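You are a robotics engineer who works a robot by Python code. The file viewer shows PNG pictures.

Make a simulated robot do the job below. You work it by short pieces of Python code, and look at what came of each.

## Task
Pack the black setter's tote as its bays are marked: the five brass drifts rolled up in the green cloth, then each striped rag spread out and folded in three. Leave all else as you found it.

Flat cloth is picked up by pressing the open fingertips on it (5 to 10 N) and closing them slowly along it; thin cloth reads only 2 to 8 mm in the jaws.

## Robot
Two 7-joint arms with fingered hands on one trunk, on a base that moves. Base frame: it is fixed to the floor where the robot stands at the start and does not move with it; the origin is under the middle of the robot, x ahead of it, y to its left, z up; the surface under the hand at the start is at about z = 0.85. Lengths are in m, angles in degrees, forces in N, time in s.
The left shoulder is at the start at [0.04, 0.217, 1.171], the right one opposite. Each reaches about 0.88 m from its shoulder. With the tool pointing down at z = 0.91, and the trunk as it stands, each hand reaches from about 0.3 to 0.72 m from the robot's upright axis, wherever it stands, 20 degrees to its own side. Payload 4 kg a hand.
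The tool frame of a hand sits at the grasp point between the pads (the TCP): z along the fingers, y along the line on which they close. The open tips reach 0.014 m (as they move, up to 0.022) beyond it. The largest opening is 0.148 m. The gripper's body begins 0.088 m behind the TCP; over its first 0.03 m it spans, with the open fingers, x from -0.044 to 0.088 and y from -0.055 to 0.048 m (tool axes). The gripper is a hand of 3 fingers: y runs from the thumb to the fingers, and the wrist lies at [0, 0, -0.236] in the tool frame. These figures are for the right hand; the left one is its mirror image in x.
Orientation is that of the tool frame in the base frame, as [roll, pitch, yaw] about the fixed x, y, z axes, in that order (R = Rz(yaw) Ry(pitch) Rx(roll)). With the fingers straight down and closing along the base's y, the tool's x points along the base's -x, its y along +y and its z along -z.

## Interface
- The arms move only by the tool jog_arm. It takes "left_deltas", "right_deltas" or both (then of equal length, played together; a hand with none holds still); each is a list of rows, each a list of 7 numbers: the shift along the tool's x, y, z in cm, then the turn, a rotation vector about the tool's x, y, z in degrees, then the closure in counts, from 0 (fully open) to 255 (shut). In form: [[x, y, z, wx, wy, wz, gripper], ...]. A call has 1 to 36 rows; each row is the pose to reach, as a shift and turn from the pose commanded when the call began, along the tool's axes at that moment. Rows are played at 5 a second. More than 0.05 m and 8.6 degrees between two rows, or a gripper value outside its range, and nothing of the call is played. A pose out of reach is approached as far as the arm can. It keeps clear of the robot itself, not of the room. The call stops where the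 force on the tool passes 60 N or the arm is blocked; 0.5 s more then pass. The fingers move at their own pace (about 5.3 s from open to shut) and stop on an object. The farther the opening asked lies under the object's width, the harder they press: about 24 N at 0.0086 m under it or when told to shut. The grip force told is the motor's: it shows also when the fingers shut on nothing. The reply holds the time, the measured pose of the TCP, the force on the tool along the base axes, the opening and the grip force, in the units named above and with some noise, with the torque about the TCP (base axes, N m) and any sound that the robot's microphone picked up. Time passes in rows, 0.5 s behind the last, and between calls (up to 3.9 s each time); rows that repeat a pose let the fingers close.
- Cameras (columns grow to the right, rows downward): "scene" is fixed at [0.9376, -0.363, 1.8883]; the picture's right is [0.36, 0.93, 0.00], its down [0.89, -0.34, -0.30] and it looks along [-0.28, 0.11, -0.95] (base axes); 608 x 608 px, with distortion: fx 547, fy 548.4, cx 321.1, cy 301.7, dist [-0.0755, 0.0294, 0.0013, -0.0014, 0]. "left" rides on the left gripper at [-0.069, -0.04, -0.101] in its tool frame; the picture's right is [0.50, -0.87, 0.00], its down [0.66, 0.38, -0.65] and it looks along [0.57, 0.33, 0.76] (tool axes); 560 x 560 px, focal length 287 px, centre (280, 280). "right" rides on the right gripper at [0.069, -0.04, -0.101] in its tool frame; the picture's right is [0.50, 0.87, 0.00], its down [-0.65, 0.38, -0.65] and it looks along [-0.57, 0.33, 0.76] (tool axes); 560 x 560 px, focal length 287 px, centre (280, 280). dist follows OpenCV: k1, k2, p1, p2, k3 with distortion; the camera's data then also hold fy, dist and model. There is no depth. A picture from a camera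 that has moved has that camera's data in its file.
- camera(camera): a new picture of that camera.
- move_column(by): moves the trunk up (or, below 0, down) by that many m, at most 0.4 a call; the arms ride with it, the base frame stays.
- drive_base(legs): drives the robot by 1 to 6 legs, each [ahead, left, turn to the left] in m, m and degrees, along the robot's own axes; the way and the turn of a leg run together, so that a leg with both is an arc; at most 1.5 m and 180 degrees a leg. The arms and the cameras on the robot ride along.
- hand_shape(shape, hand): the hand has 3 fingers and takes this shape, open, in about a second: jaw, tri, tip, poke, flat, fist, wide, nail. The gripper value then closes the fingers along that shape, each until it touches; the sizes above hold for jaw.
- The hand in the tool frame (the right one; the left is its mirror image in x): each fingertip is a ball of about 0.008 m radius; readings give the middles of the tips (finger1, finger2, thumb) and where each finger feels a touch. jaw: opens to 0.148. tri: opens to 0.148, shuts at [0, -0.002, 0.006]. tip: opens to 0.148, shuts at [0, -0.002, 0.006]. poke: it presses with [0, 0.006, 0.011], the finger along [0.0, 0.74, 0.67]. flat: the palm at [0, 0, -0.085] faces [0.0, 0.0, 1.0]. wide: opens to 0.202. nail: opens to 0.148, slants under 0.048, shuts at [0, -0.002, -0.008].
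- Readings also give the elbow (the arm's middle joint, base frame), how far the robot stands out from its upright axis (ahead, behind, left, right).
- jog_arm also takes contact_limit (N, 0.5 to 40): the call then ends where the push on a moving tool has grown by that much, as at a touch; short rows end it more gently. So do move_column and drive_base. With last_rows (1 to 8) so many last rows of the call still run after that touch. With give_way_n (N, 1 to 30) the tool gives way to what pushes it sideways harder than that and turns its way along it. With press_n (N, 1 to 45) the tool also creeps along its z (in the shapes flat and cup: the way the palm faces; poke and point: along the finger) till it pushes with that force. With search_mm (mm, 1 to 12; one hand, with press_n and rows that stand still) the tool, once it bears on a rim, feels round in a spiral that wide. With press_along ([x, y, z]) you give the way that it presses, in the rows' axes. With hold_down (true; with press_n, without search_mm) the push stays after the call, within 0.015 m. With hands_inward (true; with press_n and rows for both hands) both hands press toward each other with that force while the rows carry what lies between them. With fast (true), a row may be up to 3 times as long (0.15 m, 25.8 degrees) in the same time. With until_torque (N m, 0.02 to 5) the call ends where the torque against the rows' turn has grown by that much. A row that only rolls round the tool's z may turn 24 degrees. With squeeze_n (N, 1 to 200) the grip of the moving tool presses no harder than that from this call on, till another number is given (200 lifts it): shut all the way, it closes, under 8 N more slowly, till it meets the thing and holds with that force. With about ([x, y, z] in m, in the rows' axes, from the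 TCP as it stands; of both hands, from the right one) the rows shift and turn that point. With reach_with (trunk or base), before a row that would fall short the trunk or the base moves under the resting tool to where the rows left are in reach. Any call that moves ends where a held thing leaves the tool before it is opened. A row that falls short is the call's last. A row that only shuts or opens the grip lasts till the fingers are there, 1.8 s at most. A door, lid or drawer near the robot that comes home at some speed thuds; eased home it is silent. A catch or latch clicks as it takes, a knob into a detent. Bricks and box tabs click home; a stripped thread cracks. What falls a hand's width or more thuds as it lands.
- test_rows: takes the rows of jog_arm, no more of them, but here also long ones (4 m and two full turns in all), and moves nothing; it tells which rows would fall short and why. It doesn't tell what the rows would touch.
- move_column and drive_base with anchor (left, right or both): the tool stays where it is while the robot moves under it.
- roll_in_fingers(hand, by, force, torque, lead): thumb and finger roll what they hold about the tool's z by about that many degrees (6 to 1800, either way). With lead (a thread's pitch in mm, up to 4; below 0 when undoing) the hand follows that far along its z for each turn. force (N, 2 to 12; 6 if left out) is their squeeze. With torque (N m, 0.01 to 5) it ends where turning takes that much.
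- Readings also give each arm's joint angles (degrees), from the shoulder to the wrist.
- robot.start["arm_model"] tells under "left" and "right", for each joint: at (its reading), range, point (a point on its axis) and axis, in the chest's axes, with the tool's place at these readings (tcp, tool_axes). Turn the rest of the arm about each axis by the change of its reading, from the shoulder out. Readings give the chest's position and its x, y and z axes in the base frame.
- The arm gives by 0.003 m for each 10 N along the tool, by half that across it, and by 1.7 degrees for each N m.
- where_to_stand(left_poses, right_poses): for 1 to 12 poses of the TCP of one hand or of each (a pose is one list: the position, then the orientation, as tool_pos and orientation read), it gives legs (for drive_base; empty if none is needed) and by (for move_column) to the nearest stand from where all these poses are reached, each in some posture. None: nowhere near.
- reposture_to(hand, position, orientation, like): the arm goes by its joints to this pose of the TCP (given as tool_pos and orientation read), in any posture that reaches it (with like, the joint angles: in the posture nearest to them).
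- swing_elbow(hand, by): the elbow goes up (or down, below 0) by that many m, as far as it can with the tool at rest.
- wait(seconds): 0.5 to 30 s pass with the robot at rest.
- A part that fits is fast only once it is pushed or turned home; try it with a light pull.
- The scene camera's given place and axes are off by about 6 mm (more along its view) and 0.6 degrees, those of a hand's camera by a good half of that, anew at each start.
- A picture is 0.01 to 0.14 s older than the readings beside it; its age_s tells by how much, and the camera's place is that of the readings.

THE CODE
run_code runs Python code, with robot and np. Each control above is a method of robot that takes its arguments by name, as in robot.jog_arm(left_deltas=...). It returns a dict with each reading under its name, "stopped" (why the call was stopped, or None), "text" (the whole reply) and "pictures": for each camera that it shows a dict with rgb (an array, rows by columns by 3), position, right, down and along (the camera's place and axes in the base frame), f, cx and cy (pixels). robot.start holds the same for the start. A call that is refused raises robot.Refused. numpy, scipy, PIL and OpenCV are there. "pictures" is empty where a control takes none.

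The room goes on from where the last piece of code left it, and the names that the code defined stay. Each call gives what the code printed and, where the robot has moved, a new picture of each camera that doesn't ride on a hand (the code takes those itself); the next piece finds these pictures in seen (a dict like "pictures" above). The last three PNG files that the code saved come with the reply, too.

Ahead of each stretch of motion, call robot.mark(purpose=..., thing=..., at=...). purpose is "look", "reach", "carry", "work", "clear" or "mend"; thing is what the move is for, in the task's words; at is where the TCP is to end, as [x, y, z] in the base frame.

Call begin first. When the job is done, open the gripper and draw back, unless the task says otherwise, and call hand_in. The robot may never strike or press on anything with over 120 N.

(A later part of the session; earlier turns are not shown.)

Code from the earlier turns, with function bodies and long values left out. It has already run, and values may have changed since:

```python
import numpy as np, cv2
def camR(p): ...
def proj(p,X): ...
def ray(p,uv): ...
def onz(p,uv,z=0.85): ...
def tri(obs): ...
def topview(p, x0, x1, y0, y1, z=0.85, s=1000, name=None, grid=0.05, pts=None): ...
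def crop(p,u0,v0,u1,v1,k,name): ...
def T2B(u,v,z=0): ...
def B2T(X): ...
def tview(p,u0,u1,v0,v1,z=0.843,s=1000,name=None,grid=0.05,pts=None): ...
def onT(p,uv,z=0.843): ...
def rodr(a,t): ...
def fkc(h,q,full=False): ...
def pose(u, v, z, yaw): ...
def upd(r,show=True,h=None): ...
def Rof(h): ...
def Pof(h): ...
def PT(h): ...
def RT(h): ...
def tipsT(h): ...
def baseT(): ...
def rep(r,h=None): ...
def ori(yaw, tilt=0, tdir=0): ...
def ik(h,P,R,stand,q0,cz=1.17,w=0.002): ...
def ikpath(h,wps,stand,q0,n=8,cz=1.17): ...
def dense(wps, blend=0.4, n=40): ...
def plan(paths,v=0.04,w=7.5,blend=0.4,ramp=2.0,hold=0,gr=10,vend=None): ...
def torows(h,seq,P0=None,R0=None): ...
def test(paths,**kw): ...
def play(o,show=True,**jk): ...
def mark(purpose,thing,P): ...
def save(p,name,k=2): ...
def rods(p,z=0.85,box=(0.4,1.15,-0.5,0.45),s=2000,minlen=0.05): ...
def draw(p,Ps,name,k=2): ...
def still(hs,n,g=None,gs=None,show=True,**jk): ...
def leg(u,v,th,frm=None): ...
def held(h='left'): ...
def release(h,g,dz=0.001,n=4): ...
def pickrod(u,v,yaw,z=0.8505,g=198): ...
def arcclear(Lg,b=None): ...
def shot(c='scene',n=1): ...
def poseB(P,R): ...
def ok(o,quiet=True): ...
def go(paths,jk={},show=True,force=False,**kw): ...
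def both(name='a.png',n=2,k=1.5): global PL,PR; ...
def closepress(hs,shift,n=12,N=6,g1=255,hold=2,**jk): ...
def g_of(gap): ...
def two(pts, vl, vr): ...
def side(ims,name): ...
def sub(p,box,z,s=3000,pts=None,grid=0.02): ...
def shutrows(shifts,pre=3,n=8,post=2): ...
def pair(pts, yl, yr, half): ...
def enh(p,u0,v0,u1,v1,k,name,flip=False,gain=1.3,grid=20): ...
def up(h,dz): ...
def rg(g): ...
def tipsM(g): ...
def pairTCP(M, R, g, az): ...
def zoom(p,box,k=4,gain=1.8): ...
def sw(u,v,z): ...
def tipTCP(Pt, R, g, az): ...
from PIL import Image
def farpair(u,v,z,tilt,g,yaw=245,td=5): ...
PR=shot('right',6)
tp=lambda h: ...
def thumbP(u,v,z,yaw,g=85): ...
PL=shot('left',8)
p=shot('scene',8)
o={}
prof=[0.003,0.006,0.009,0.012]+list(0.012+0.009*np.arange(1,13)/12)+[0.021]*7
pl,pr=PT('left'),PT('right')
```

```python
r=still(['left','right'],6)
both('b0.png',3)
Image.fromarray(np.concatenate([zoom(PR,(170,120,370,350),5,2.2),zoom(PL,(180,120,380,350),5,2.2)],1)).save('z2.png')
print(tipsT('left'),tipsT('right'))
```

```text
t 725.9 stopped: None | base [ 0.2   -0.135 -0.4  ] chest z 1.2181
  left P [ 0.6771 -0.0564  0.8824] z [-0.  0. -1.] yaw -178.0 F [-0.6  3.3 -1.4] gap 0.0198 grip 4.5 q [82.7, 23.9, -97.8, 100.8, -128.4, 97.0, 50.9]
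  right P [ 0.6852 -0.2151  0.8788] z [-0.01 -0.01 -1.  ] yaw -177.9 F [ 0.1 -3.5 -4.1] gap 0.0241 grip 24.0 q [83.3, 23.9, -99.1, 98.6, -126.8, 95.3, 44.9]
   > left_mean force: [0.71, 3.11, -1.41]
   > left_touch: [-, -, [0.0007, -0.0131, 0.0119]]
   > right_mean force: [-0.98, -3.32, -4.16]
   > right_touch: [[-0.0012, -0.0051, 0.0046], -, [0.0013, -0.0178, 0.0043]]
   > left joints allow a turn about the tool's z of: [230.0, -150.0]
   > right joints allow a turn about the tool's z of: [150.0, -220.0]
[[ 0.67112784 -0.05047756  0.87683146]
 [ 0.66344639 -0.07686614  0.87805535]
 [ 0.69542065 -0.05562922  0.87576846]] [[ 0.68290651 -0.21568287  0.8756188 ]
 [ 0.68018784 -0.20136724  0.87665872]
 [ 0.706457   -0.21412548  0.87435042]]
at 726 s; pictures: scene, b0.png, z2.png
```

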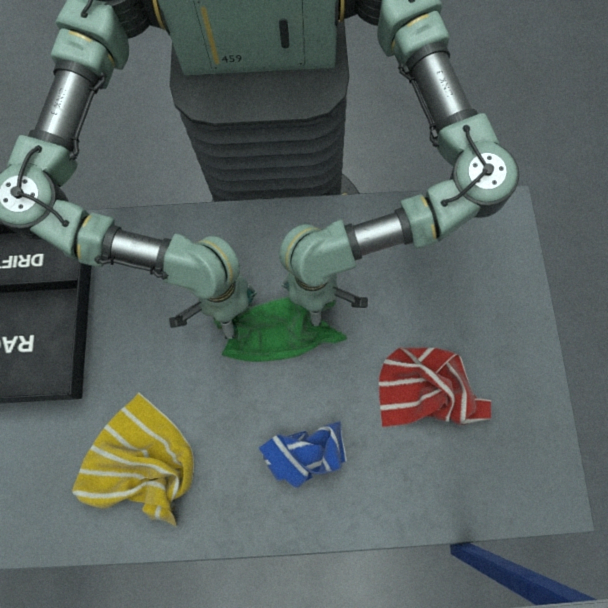

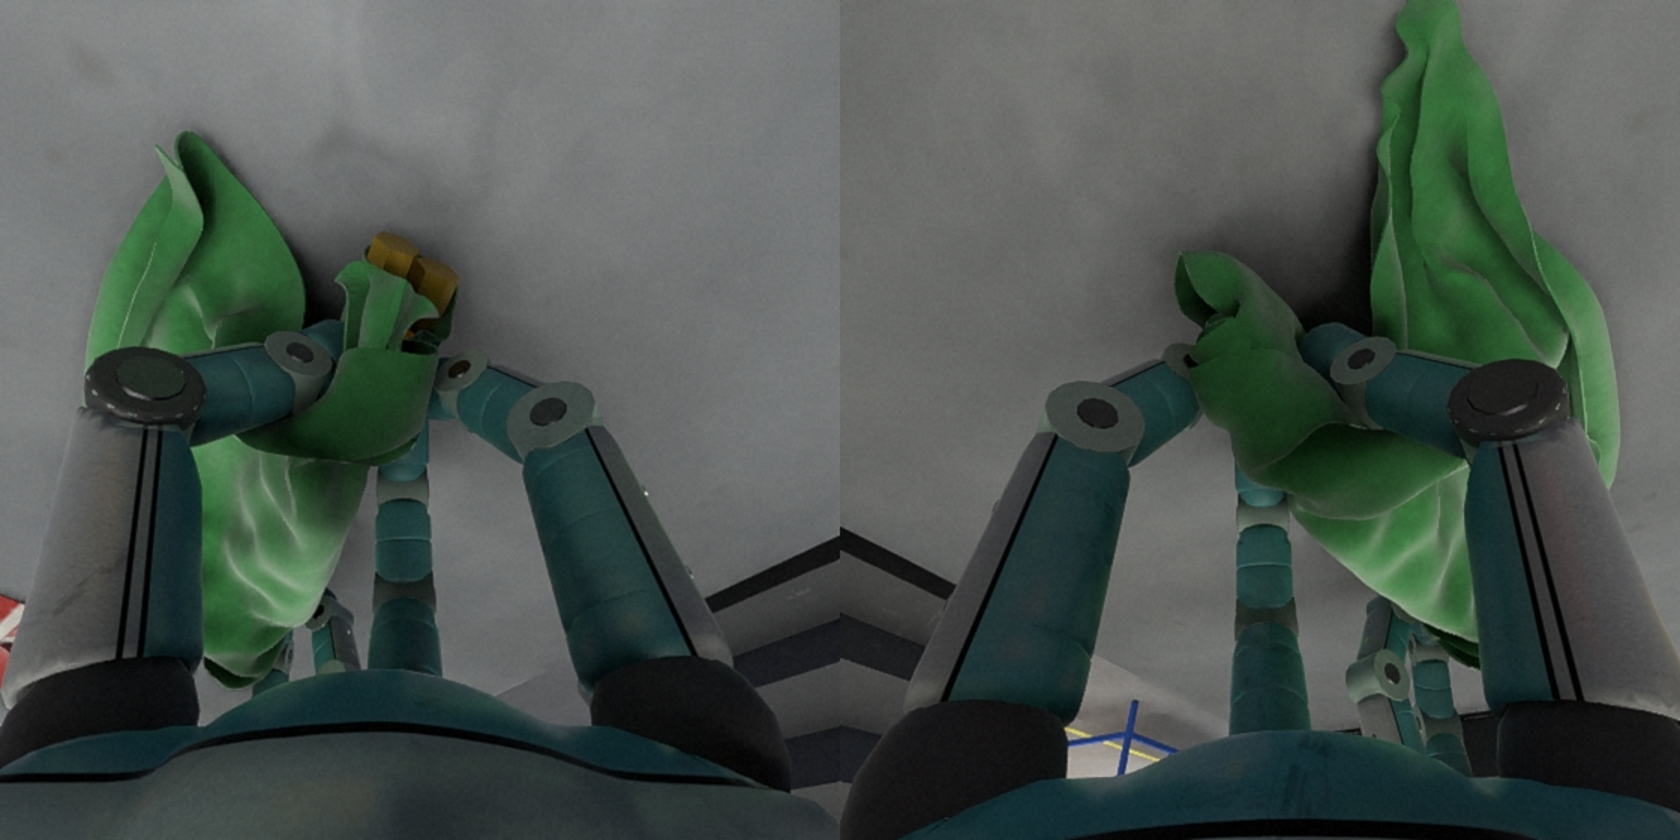

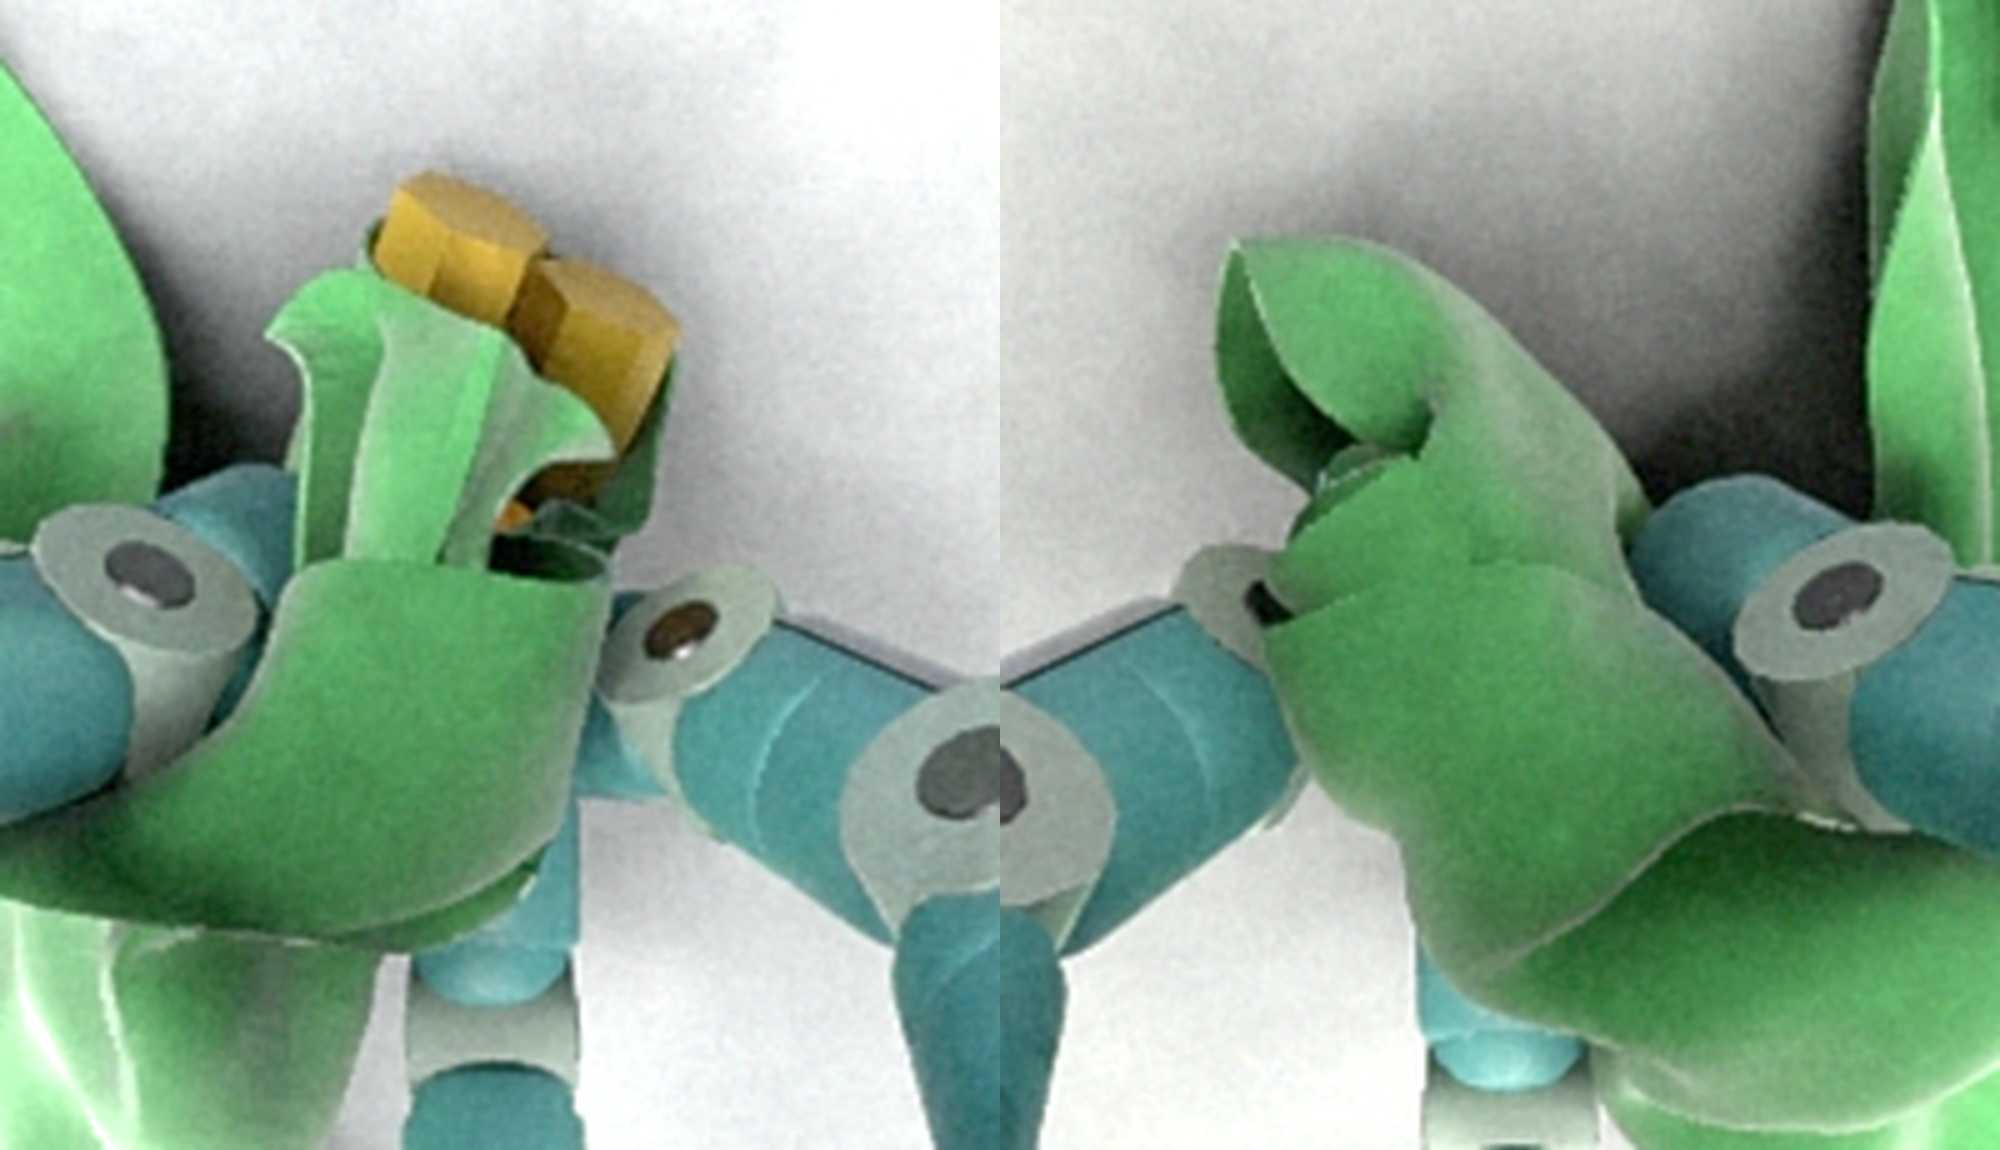

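```python
pl,pr=PT('left'),PT('right')
r=go({'left':[((pl[0],pl[1]+0.002,0.900),RT('left'),255)],'right':[((pr[0],pr[1]-0.002,0.890),RT('right'),255)]},v=0.003,ramp=1,hold=5)
both('b0.png',3)
print(tipsT('left'),tipsT('right'))
```

```text
t 728.9 stopped: None | base [ 0.2   -0.135 -0.4  ] chest z 1.2181
  left P [ 0.6773 -0.0556  0.9004] z [-0.  0. -1.] yaw -178.1 F [-0.2  2.2 -4.1] gap 0.0103 grip 18.1 q [84.6, 24.3, -97.2, 101.9, -127.2, 98.4, 50.5]
  right P [ 0.6858 -0.2162  0.8924] z [-0. -0. -1.] yaw -177.9 F [ 0.1 -2.9 -5.1] gap 0.0237 grip 23.8 q [84.7, 24.4, -98.6, 99.6, -126.0, 96.3, 44.6]
   > left_mean force: [0.48, 1.53, -4.02]
   > left_touch: [[0.0038, 0.0027, 0.0087], [0.0121, 0.0069, 0.0104], [0.0005, -0.0108, 0.0101]]
   > right_mean force: [-0.71, -1.78, -5.2]
   > right_touch: [[-0.001, -0.0059, 0.0038], -, [0.0007, -0.0169, 0.0045]]
   > left joints allow a turn about the tool's z of: [230.0, -150.0]
   > right joints allow a turn about the tool's z of: [150.0, -220.0]
[[ 0.6721908  -0.05516303  0.89520996]
 [ 0.66571023 -0.06778921  0.89770036]
 [ 0.69268843 -0.05487902  0.89277349]] [[ 0.68347091 -0.2167603   0.88920981]
 [ 0.68074843 -0.20244667  0.89026721]
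 [ 0.70702558 -0.21520025  0.888025  ]]
at 729 s; pictures: scene, b0.png
```

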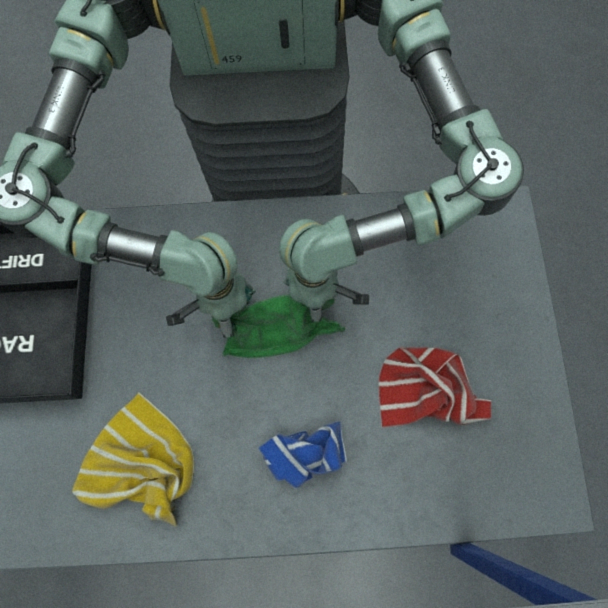

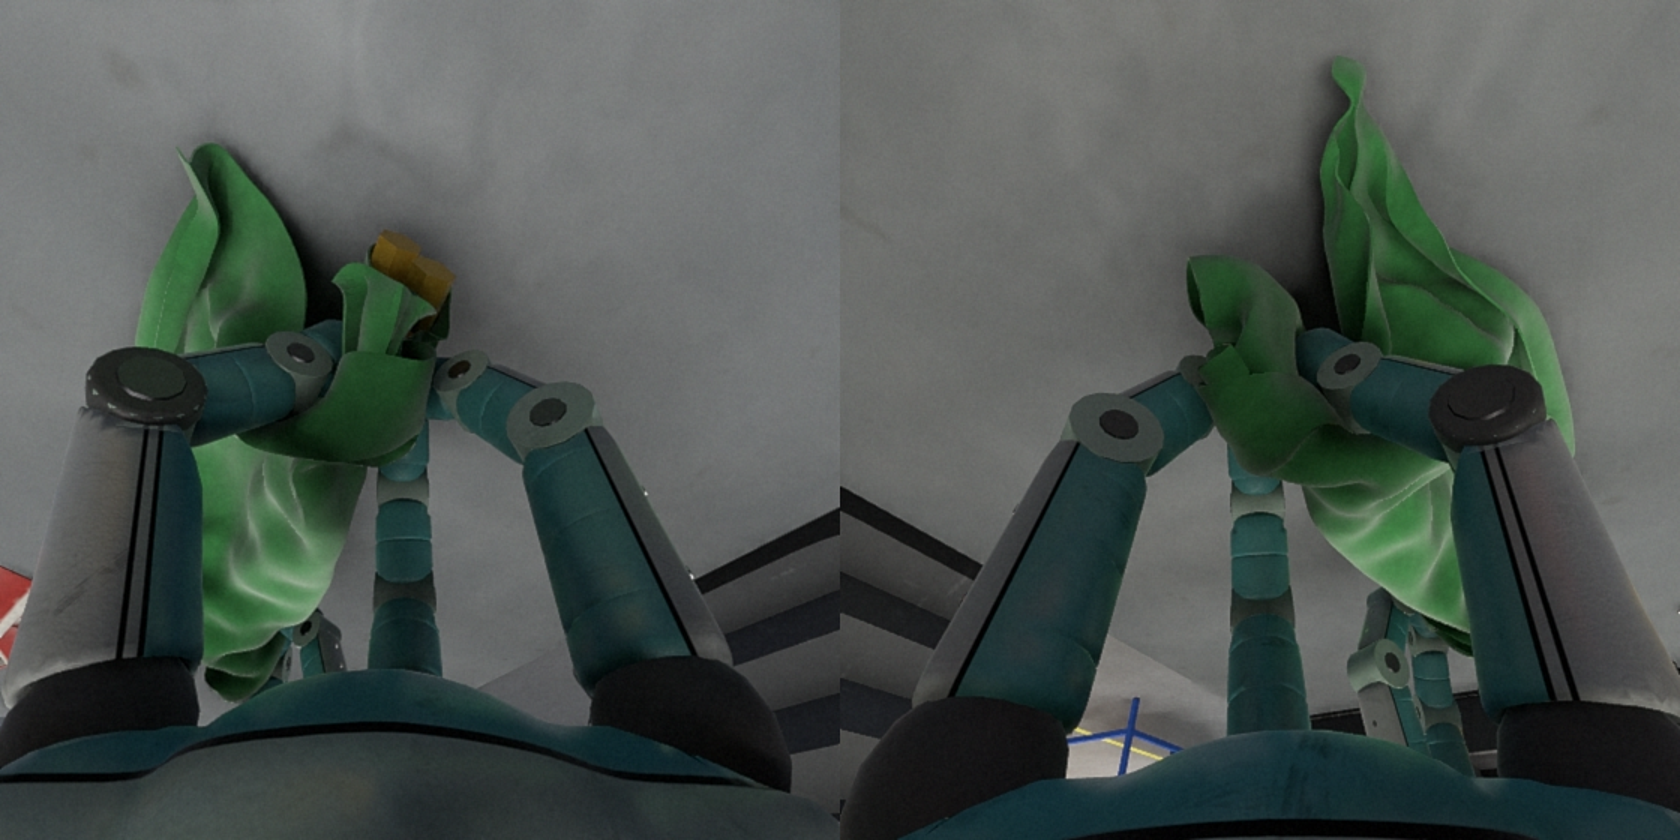

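```python
mark('carry','drifts rolled up in the green cloth',(0.64,-0.135,0.99))
pl,pr=PT('left'),PT('right');Rl,Rr_=RT('left'),RT('right')
r=go({'left':[(pl+[0,0,0.03],Rl,255),(pl+[-0.03,0,0.095],Rl,255)],'right':[(pr+[0,0,0.03],Rr_,255),(pr+[-0.03,0,0.095],Rr_,255)]},v=[0.004,0.007],ramp=3,hold=4)
both('b0.png',3)
p=shot('scene',8)
Image.fromarray(zoom(p,(190,240,370,350),9,1.8)).save('z.png')
print(tipsT('left'),tipsT('right'))
```

```text
t 734.1 stopped: None | base [ 0.2   -0.135 -0.4  ] chest z 1.2181
  left P [ 0.6473 -0.055   0.9957] z [-0. -0. -1.] yaw -177.9 F [ 0.6  0.4 -4.5] gap 0.0091 grip 23.8 q [94.3, 26.3, -92.6, 110.7, -120.8, 106.7, 52.8]
  right P [ 0.6559 -0.2164  0.9877] z [-0. -0. -1.] yaw -177.9 F [-0.7 -0.7 -5.1] gap 0.0237 grip 23.9 q [94.5, 26.6, -94.6, 108.9, -120.0, 104.6, 46.8]
   > left_mean force: [0.79, 0.38, -4.4]
   > left_touch: [[0.0043, 0.0034, 0.0096], [0.0108, 0.007, 0.0111], [0.0011, -0.0105, 0.0031]]
   > right_mean force: [-0.95, -0.85, -5.24]
   > right_touch: [[-0.0021, -0.0049, 0.0045], -, [0.0012, -0.0174, 0.004]]
   > left joints allow a turn about the tool's z of: [230.0, -150.0]
   > right joints allow a turn about the tool's z of: [150.0, -220.0]
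[[ 0.64221626 -0.05462666  0.99050891]
 [ 0.63585201 -0.06646782  0.99402077]
 [ 0.66050848 -0.05415605  0.98887697]] [[ 0.65364412 -0.21698976  0.98450981]
 [ 0.65092164 -0.20267613  0.98556721]
 [ 0.67719879 -0.21542972  0.983325  ]]
at 737 s; pictures: scene, b0.png, z.png
```

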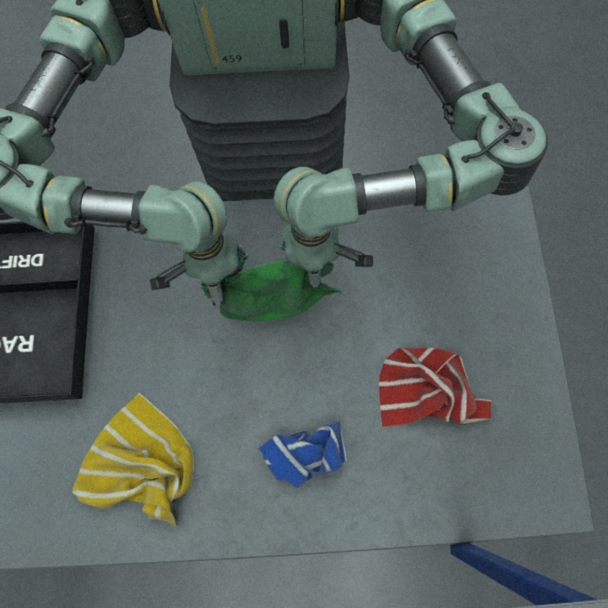

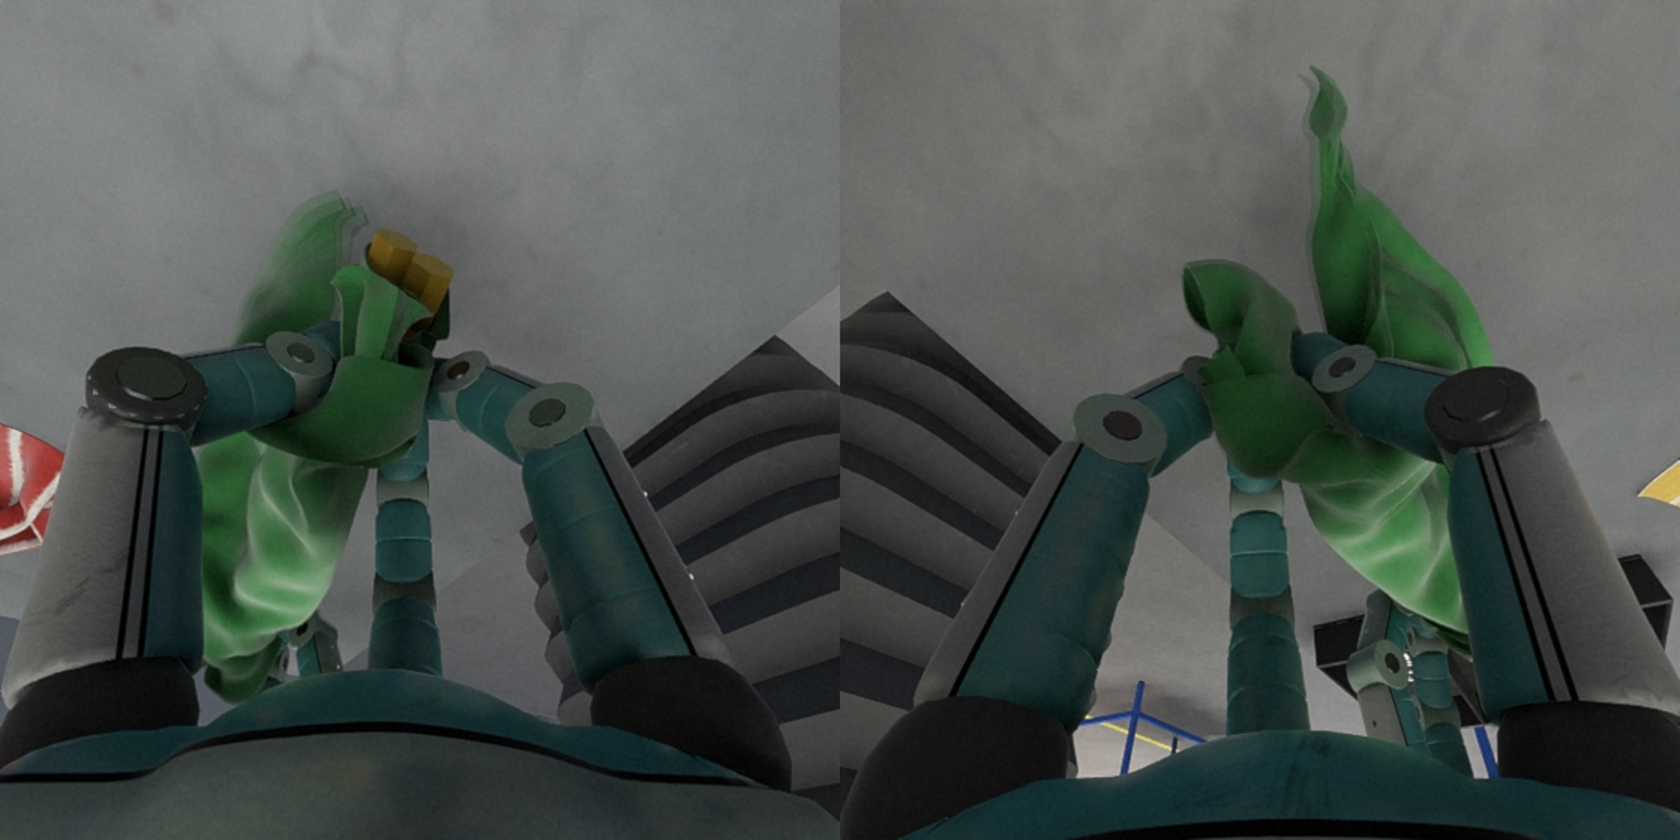

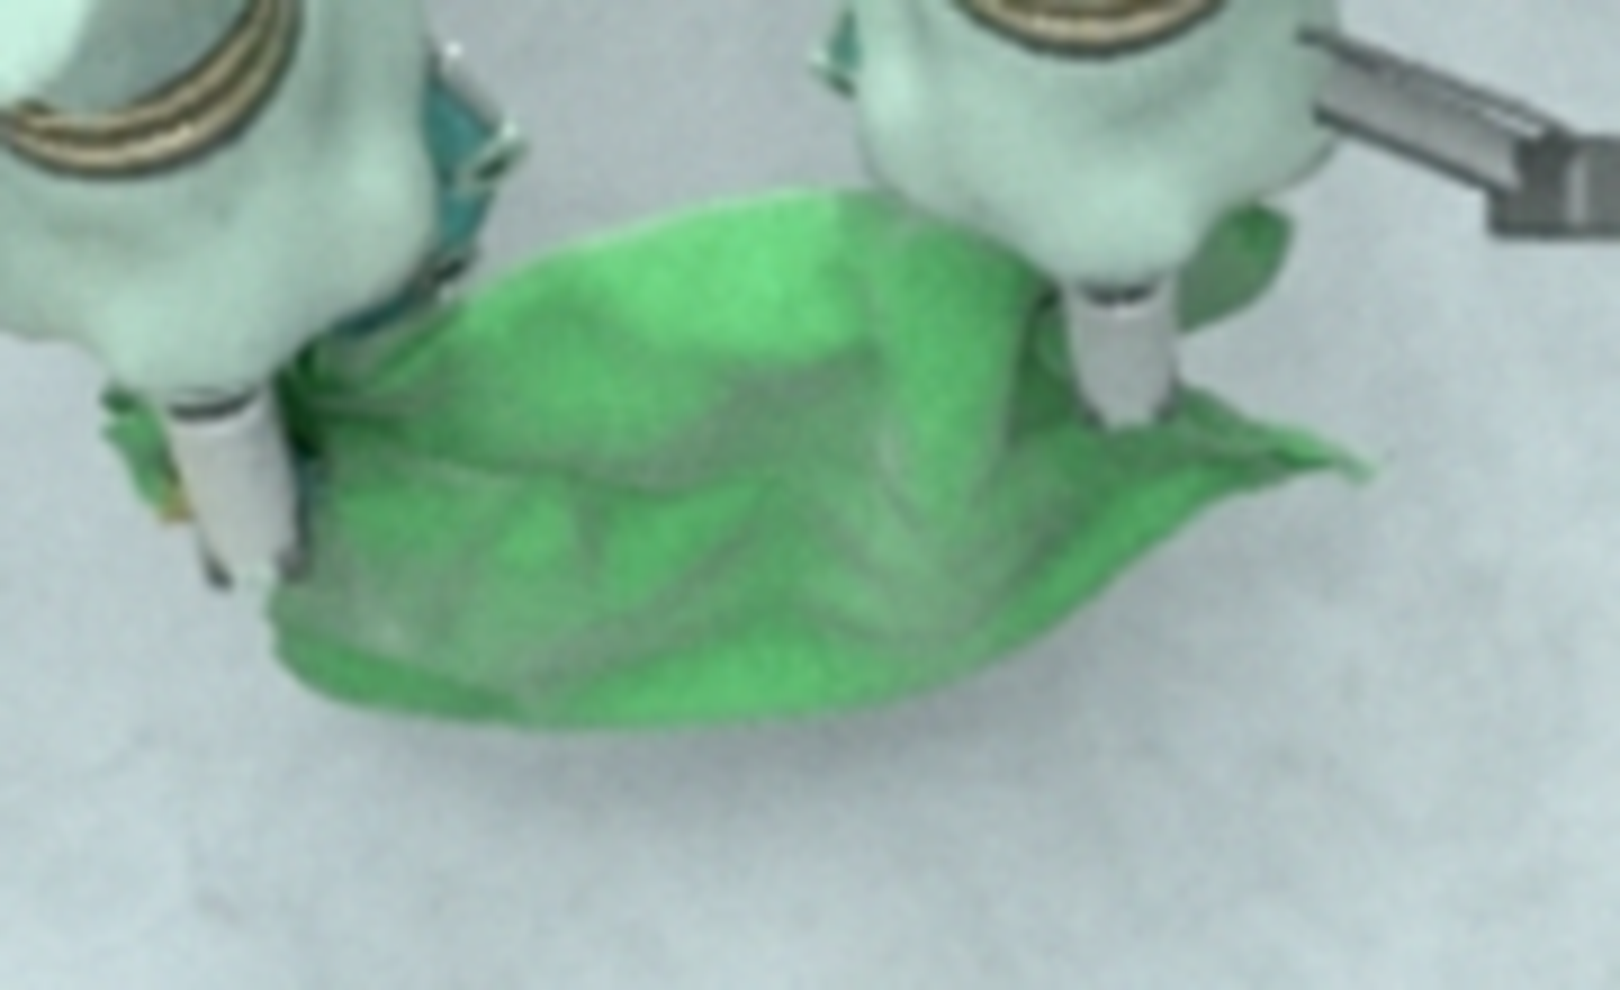

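```python
PL=shot('left',4);PR=shot('right',4);p=shot('scene',8)
Image.fromarray(np.concatenate([zoom(PR,(130,100,330,330),5,2.0),zoom(PL,(210,20,410,250),5,2.0)],1)).save('z2.png')
for nm,obs in (('rodR',[(p,(209.4,296.1)),(PR,(263,160))]),('cornerL',[(p,(341.7,292.2)),(PL,(314.7,45.3))]),('tubeL',[(p,(332.5,266)),(PL,(232,176))]),('cornerR',[(p,(221,312)),(PR,(228,133))])):
    X,e=tri(obs);print(nm,B2T(X).round(3),e)
```

```text
rodR [ 0.682 -0.244  0.962] [array([ 0. , -0.1]), array([-0.3, -0.5])]
cornerL [ 0.691 -0.001  0.962] [array([4.1, 1.1]), array([ 2.2, 25.3])]
tubeL [ 0.637 -0.021  0.956] [array([0.1, 0.6]), array([-1.4,  1.4])]
cornerR [ 0.699 -0.232  0.915] [array([-0.1,  0.2]), array([0.3, 0.7])]
at 737 s; pictures: z2.png
```

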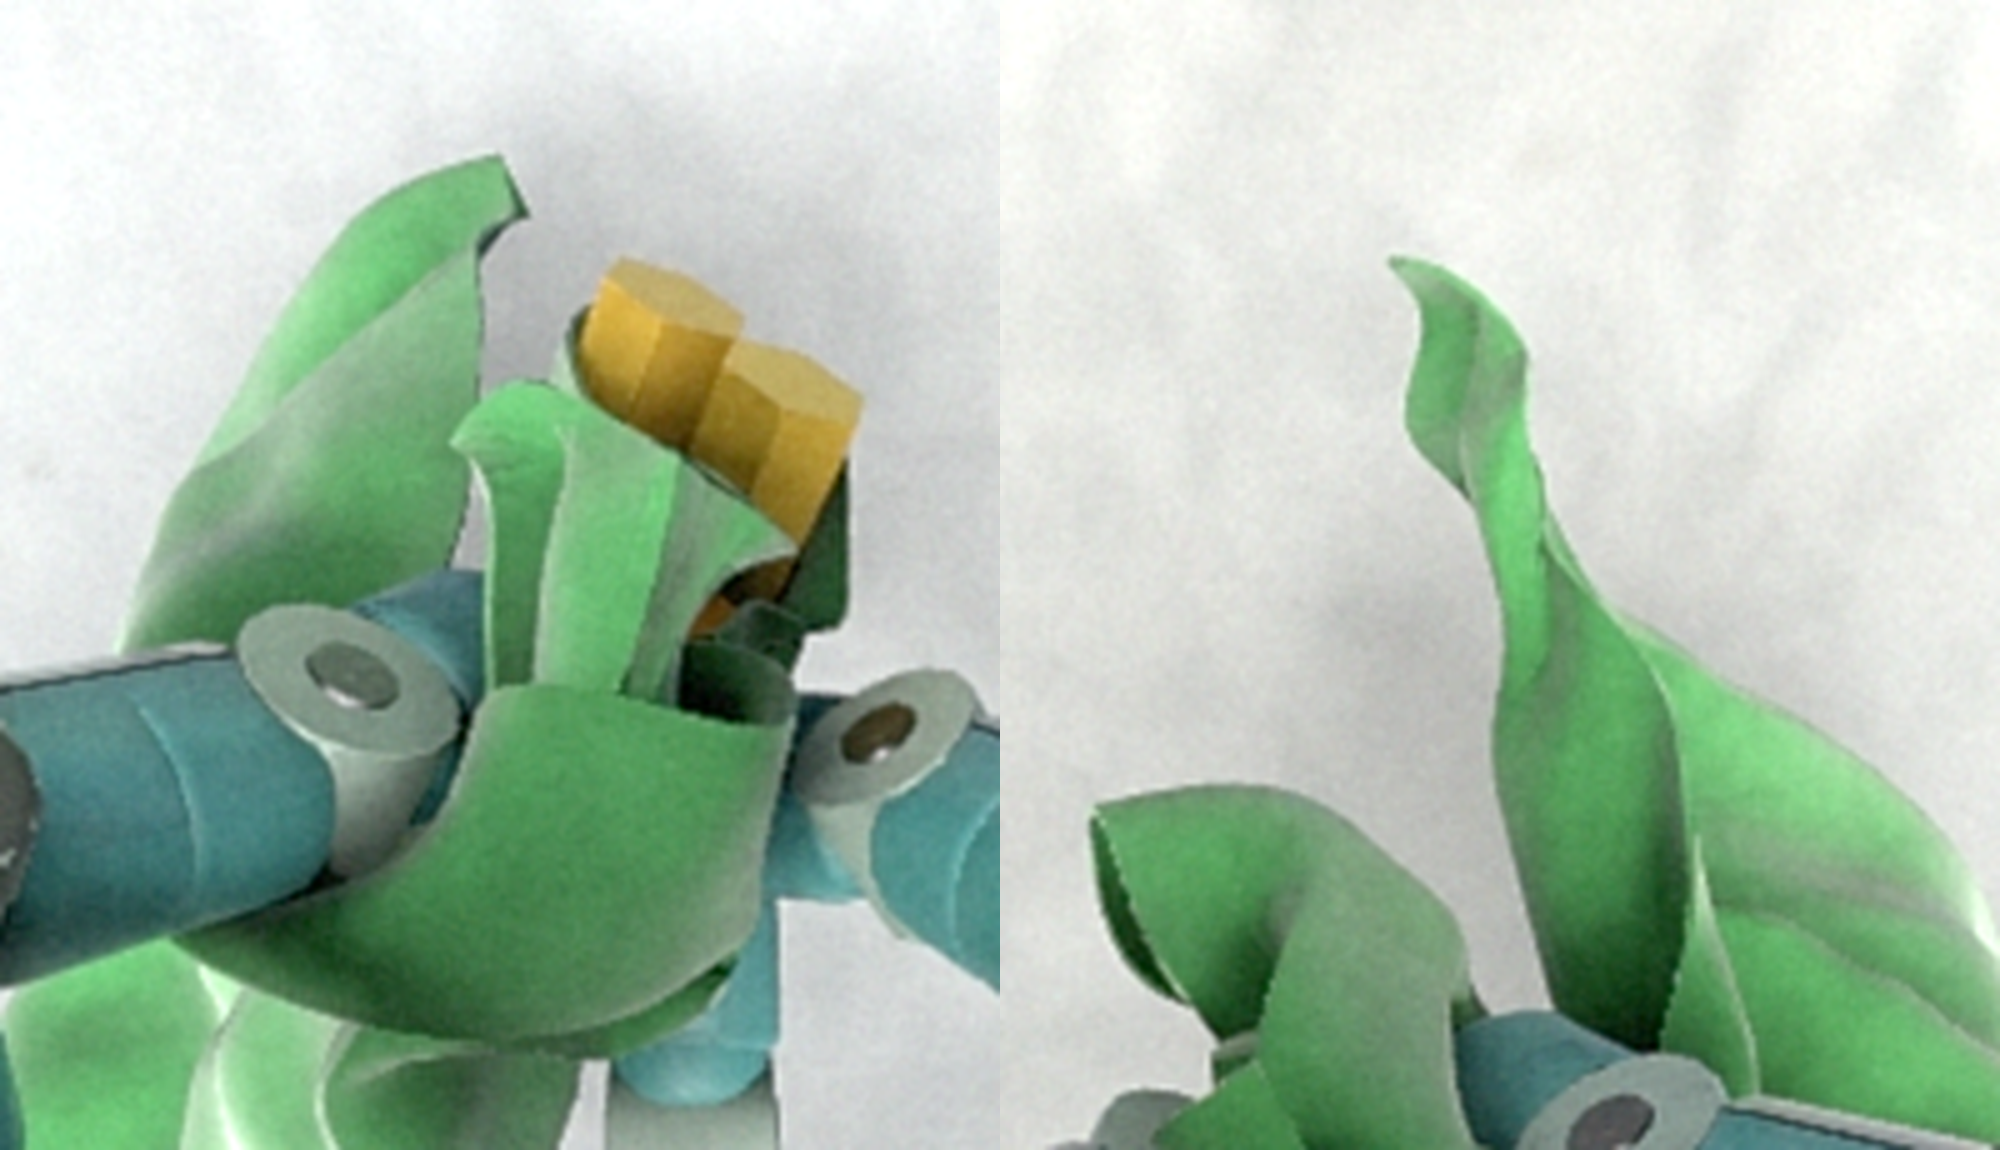

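```python
mark('carry','drifts rolled up in the green cloth',(0.41,-0.68,0.99))
L=leg(-0.045,-0.629,-7.4);print(L,arcclear(L))
r=upd(robot.drive_base(legs=[L]))
both('b0.png',3)
p=shot('scene',6)
print(onT(p,(260,320.6),0.92))
```

```text
[-0.21055486672449528, -0.5097343791829488, -6.999999999999999] [0.024 0.044 0.066 0.088 0.11  0.133 0.157 0.182 0.207 0.232 0.259]
t 755.6 stopped: None | base [-0.041 -0.625 -7.1  ] chest z 1.2181
  left P [ 0.4081 -0.6047  0.9957] z [-0.  0. -1.] yaw 174.9 F [ 1.1  2.7 -4. ] gap 0.0069 grip 23.2 q [94.3, 26.1, -92.7, 110.7, -120.8, 106.7, 52.8]
  right P [ 0.3965 -0.7655  0.9875] z [-0. -0. -1.] yaw 175.0 F [-1.2 -2.8 -5.5] gap 0.0237 grip 23.9 q [94.5, 26.5, -94.6, 108.9, -120.1, 104.6, 46.9]
   > right_touch: [[-0.0015, -0.0052, 0.0043], -, [0.0006, -0.0179, 0.0048]]
[[ 0.7210051  -0.15919308  0.92      ]]
at 757 s; pictures: scene, b0.png
```

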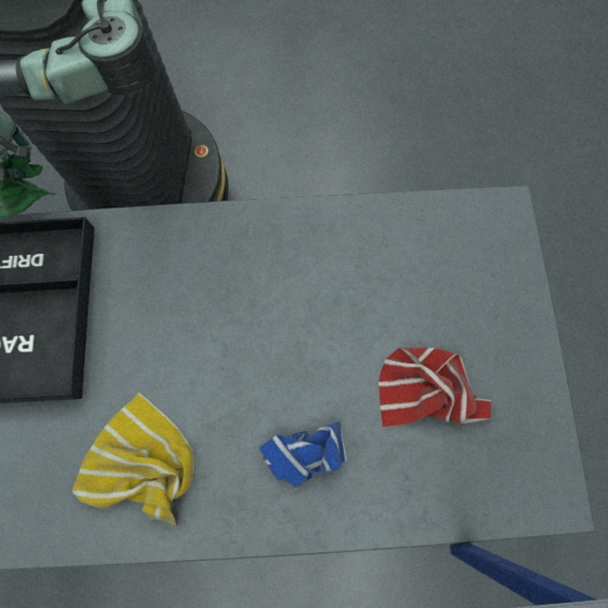

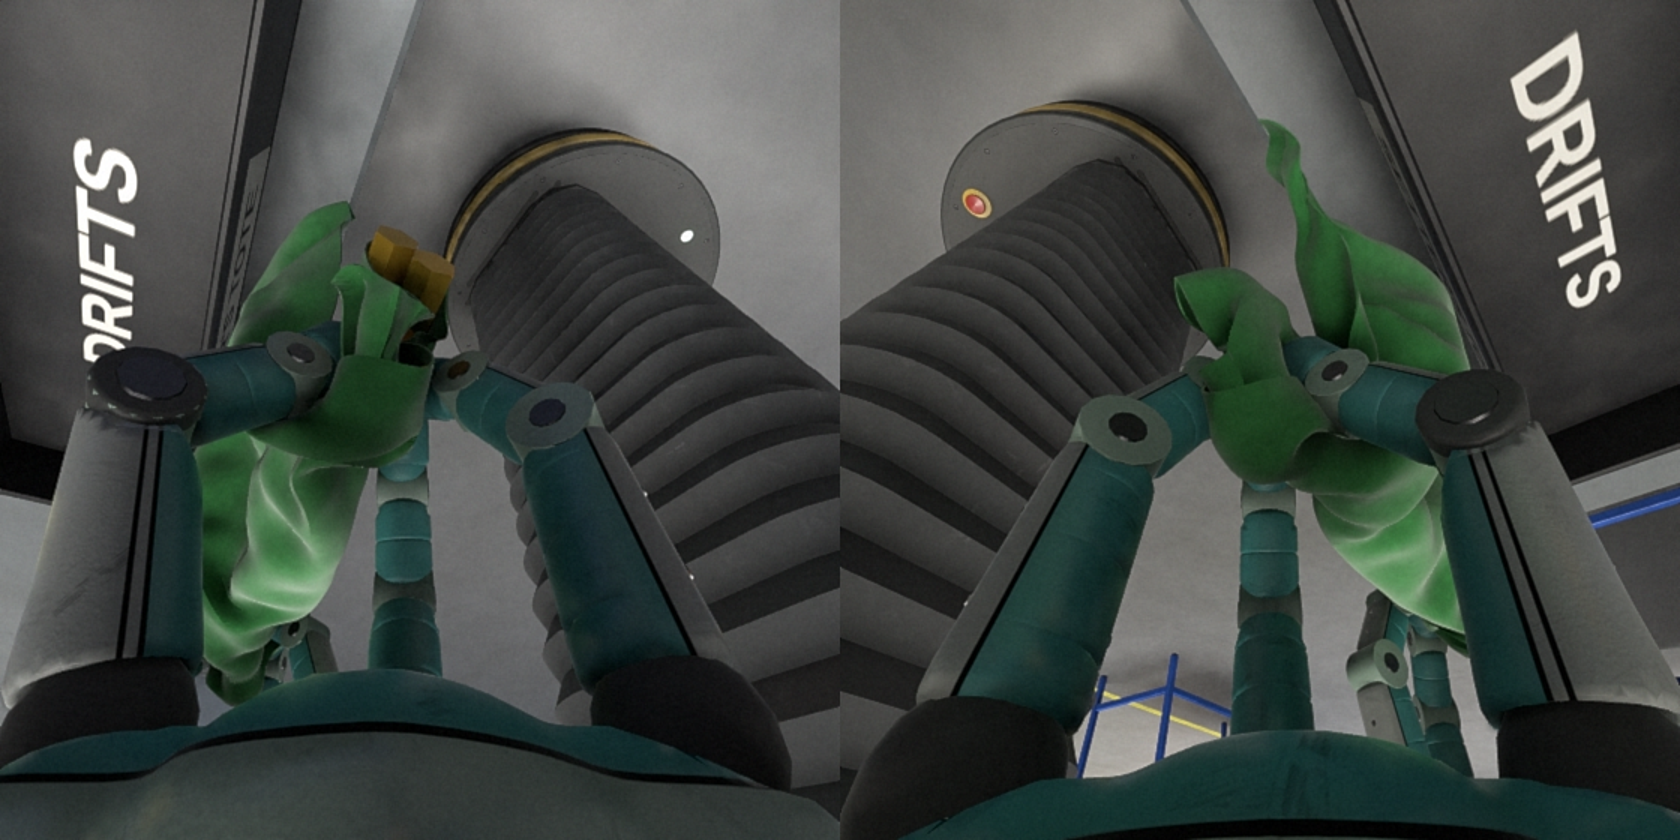

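```python
PL=shot('left',4);PR=shot('right',4);p=shot('scene',8)
side([sub(PR,(0.38,0.64,-0.88,-0.62),0.895,3000,grid=0.02),sub(PL,(0.38,0.64,-0.74,-0.48),0.895,3000,grid=0.02)],'t2.png')
Image.fromarray(zoom(p,(0,120,110,300),7,1.8)).save('z.png')
r=robot.wait(seconds=0.5);upd(r)
```

```text
t 757.6 stopped: None | base [-0.041 -0.625 -7.1  ] chest z 1.2181
  left P [ 0.4084 -0.6049  0.9956] z [-0.  0. -1.] yaw 174.9 F [ 0.8  1.1 -4.2] gap 0.0069 grip 24.2 q [94.3, 26.1, -92.7, 110.7, -120.8, 106.7, 52.8]
  right P [ 0.3968 -0.766   0.9873] z [-0.01 -0.   -1.  ] yaw 175.2 F [-1.2 -1.6 -5.4] gap 0.0237 grip 23.7 q [94.5, 26.5, -94.7, 108.7, -119.9, 104.6, 46.4]
   > left_mean force: [1.32, 0.94, -4.15]
   > right_mean force: [-1.5, -1.18, -5.35]
   > right_touch: [[-0.0006, -0.005, 0.0044], -, [0.0014, -0.0166, 0.0044]]
at 758 s; pictures: scene, t2.png, z.png
```

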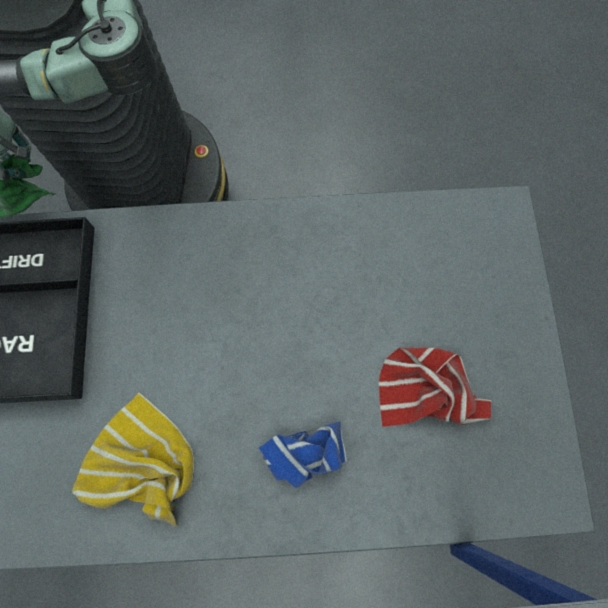

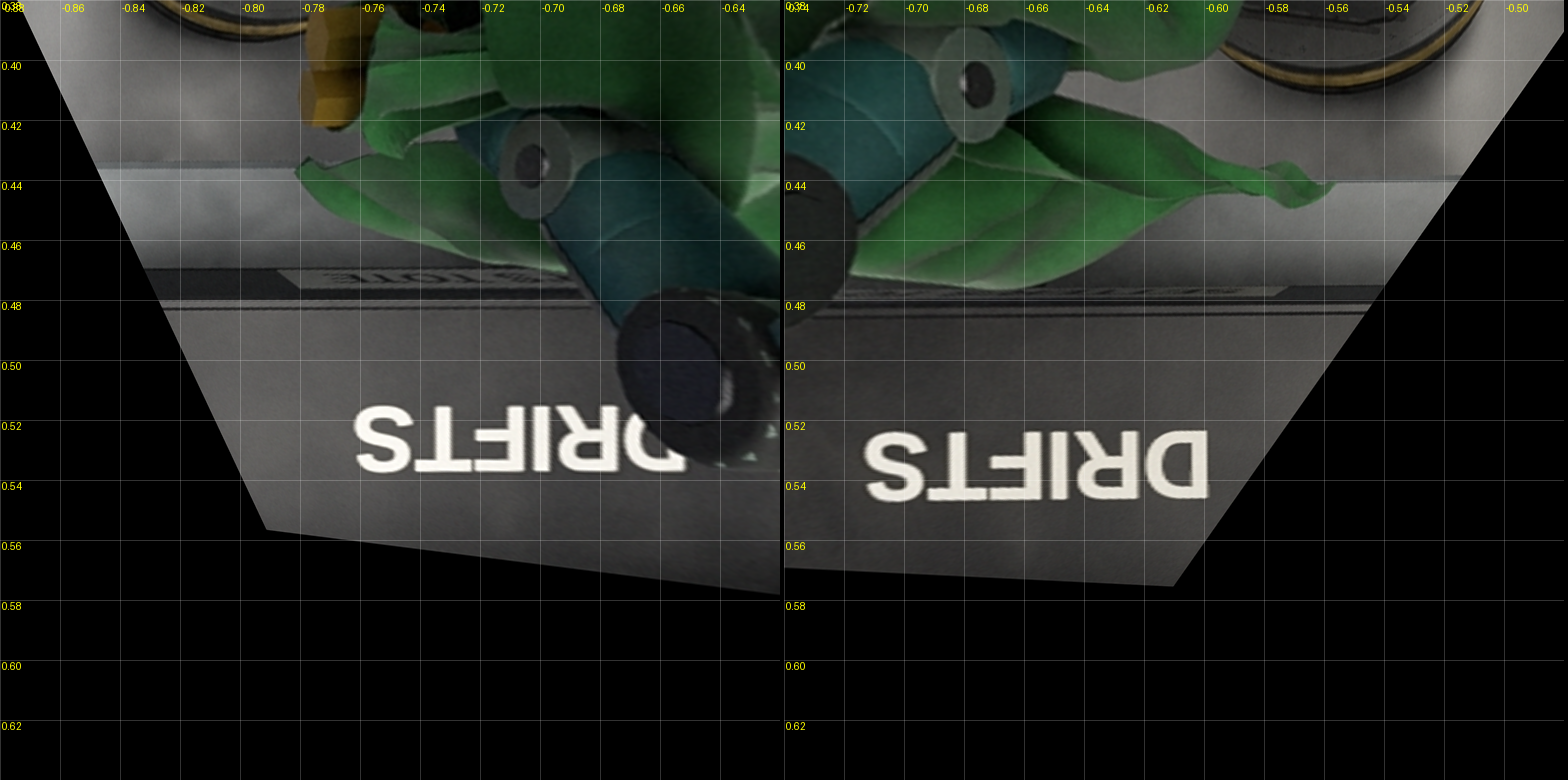

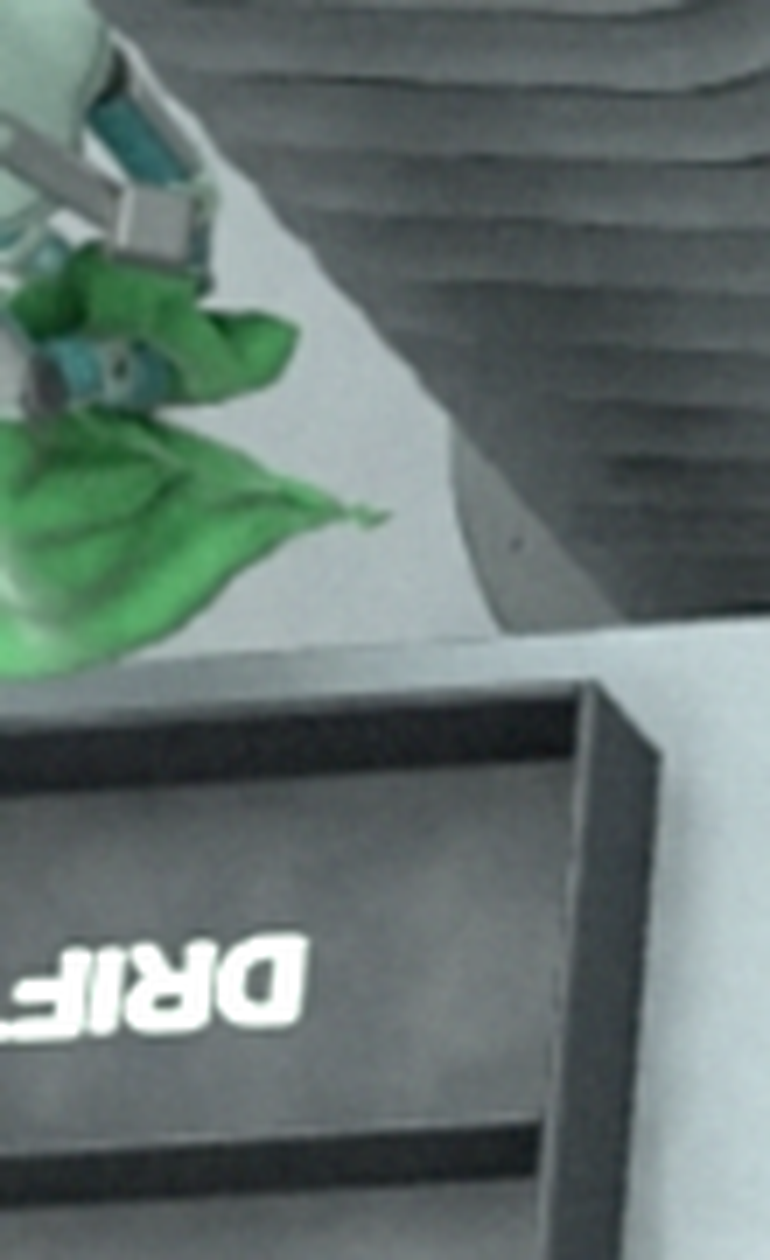

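```python
X,e=tri([(p,(42.6,167.9)),(PL,(224,184.7))]);print(B2T(X).round(3),e)
mark('carry','drifts rolled up in the green cloth',(0.515,-0.685,0.895))
Rl,Rr_=RT('left'),RT('right')
r=go({'left':[((0.408,-0.603,0.965),Rl,255),((0.43,-0.602,0.956),Rl,255)],'right':[((0.394,-0.763,0.952),Rr_,255),((0.412,-0.762,0.940),Rr_,255)]},v=0.008,ramp=2,show=False)
if not r['stopped']:
    r=go({'left':[((0.50,-0.602,0.956),Rl,255)],'right':[((0.480,-0.762,0.940),Rr_,255)]},v=0.005,ramp=1,hold=1,jk=dict(contact_limit=4))
both('b0.png',3)
p=shot('scene',8)
Image.fromarray(zoom(p,(0,150,110,310),7,1.8)).save('z.png')
```

```text
[ 0.408 -0.566  0.98 ] [array([ 0.4, -0.6]), array([ 3.3, -0.2])]
t 764.1 stopped: None | base [-0.041 -0.625 -7.1  ] chest z 1.2181
  left P [ 0.5005 -0.6018  0.9556] z [-0.  0. -1.] yaw 174.8 F [-0.2  2.6 -4. ] gap 0.0068 grip 23.9 q [91.4, 22.9, -96.6, 89.1, -120.3, 101.3, 36.8]
  right P [ 0.4801 -0.7625  0.9398] z [-0.01 -0.   -1.  ] yaw 175.0 F [ 0.2 -3.  -5.3] gap 0.0237 grip 24.2 q [90.3, 19.5, -97.8, 86.5, -119.8, 99.4, 34.1]
   > right_touch: [[-0.0015, -0.0053, 0.0049], -, [-0.0003, -0.0166, 0.0037]]
   > left joints allow a turn about the tool's z of: [210.0, -160.0]
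   > right joints allow a turn about the tool's z of: [160.0, -210.0]
at 764 s; pictures: scene, b0.png, z.png
```

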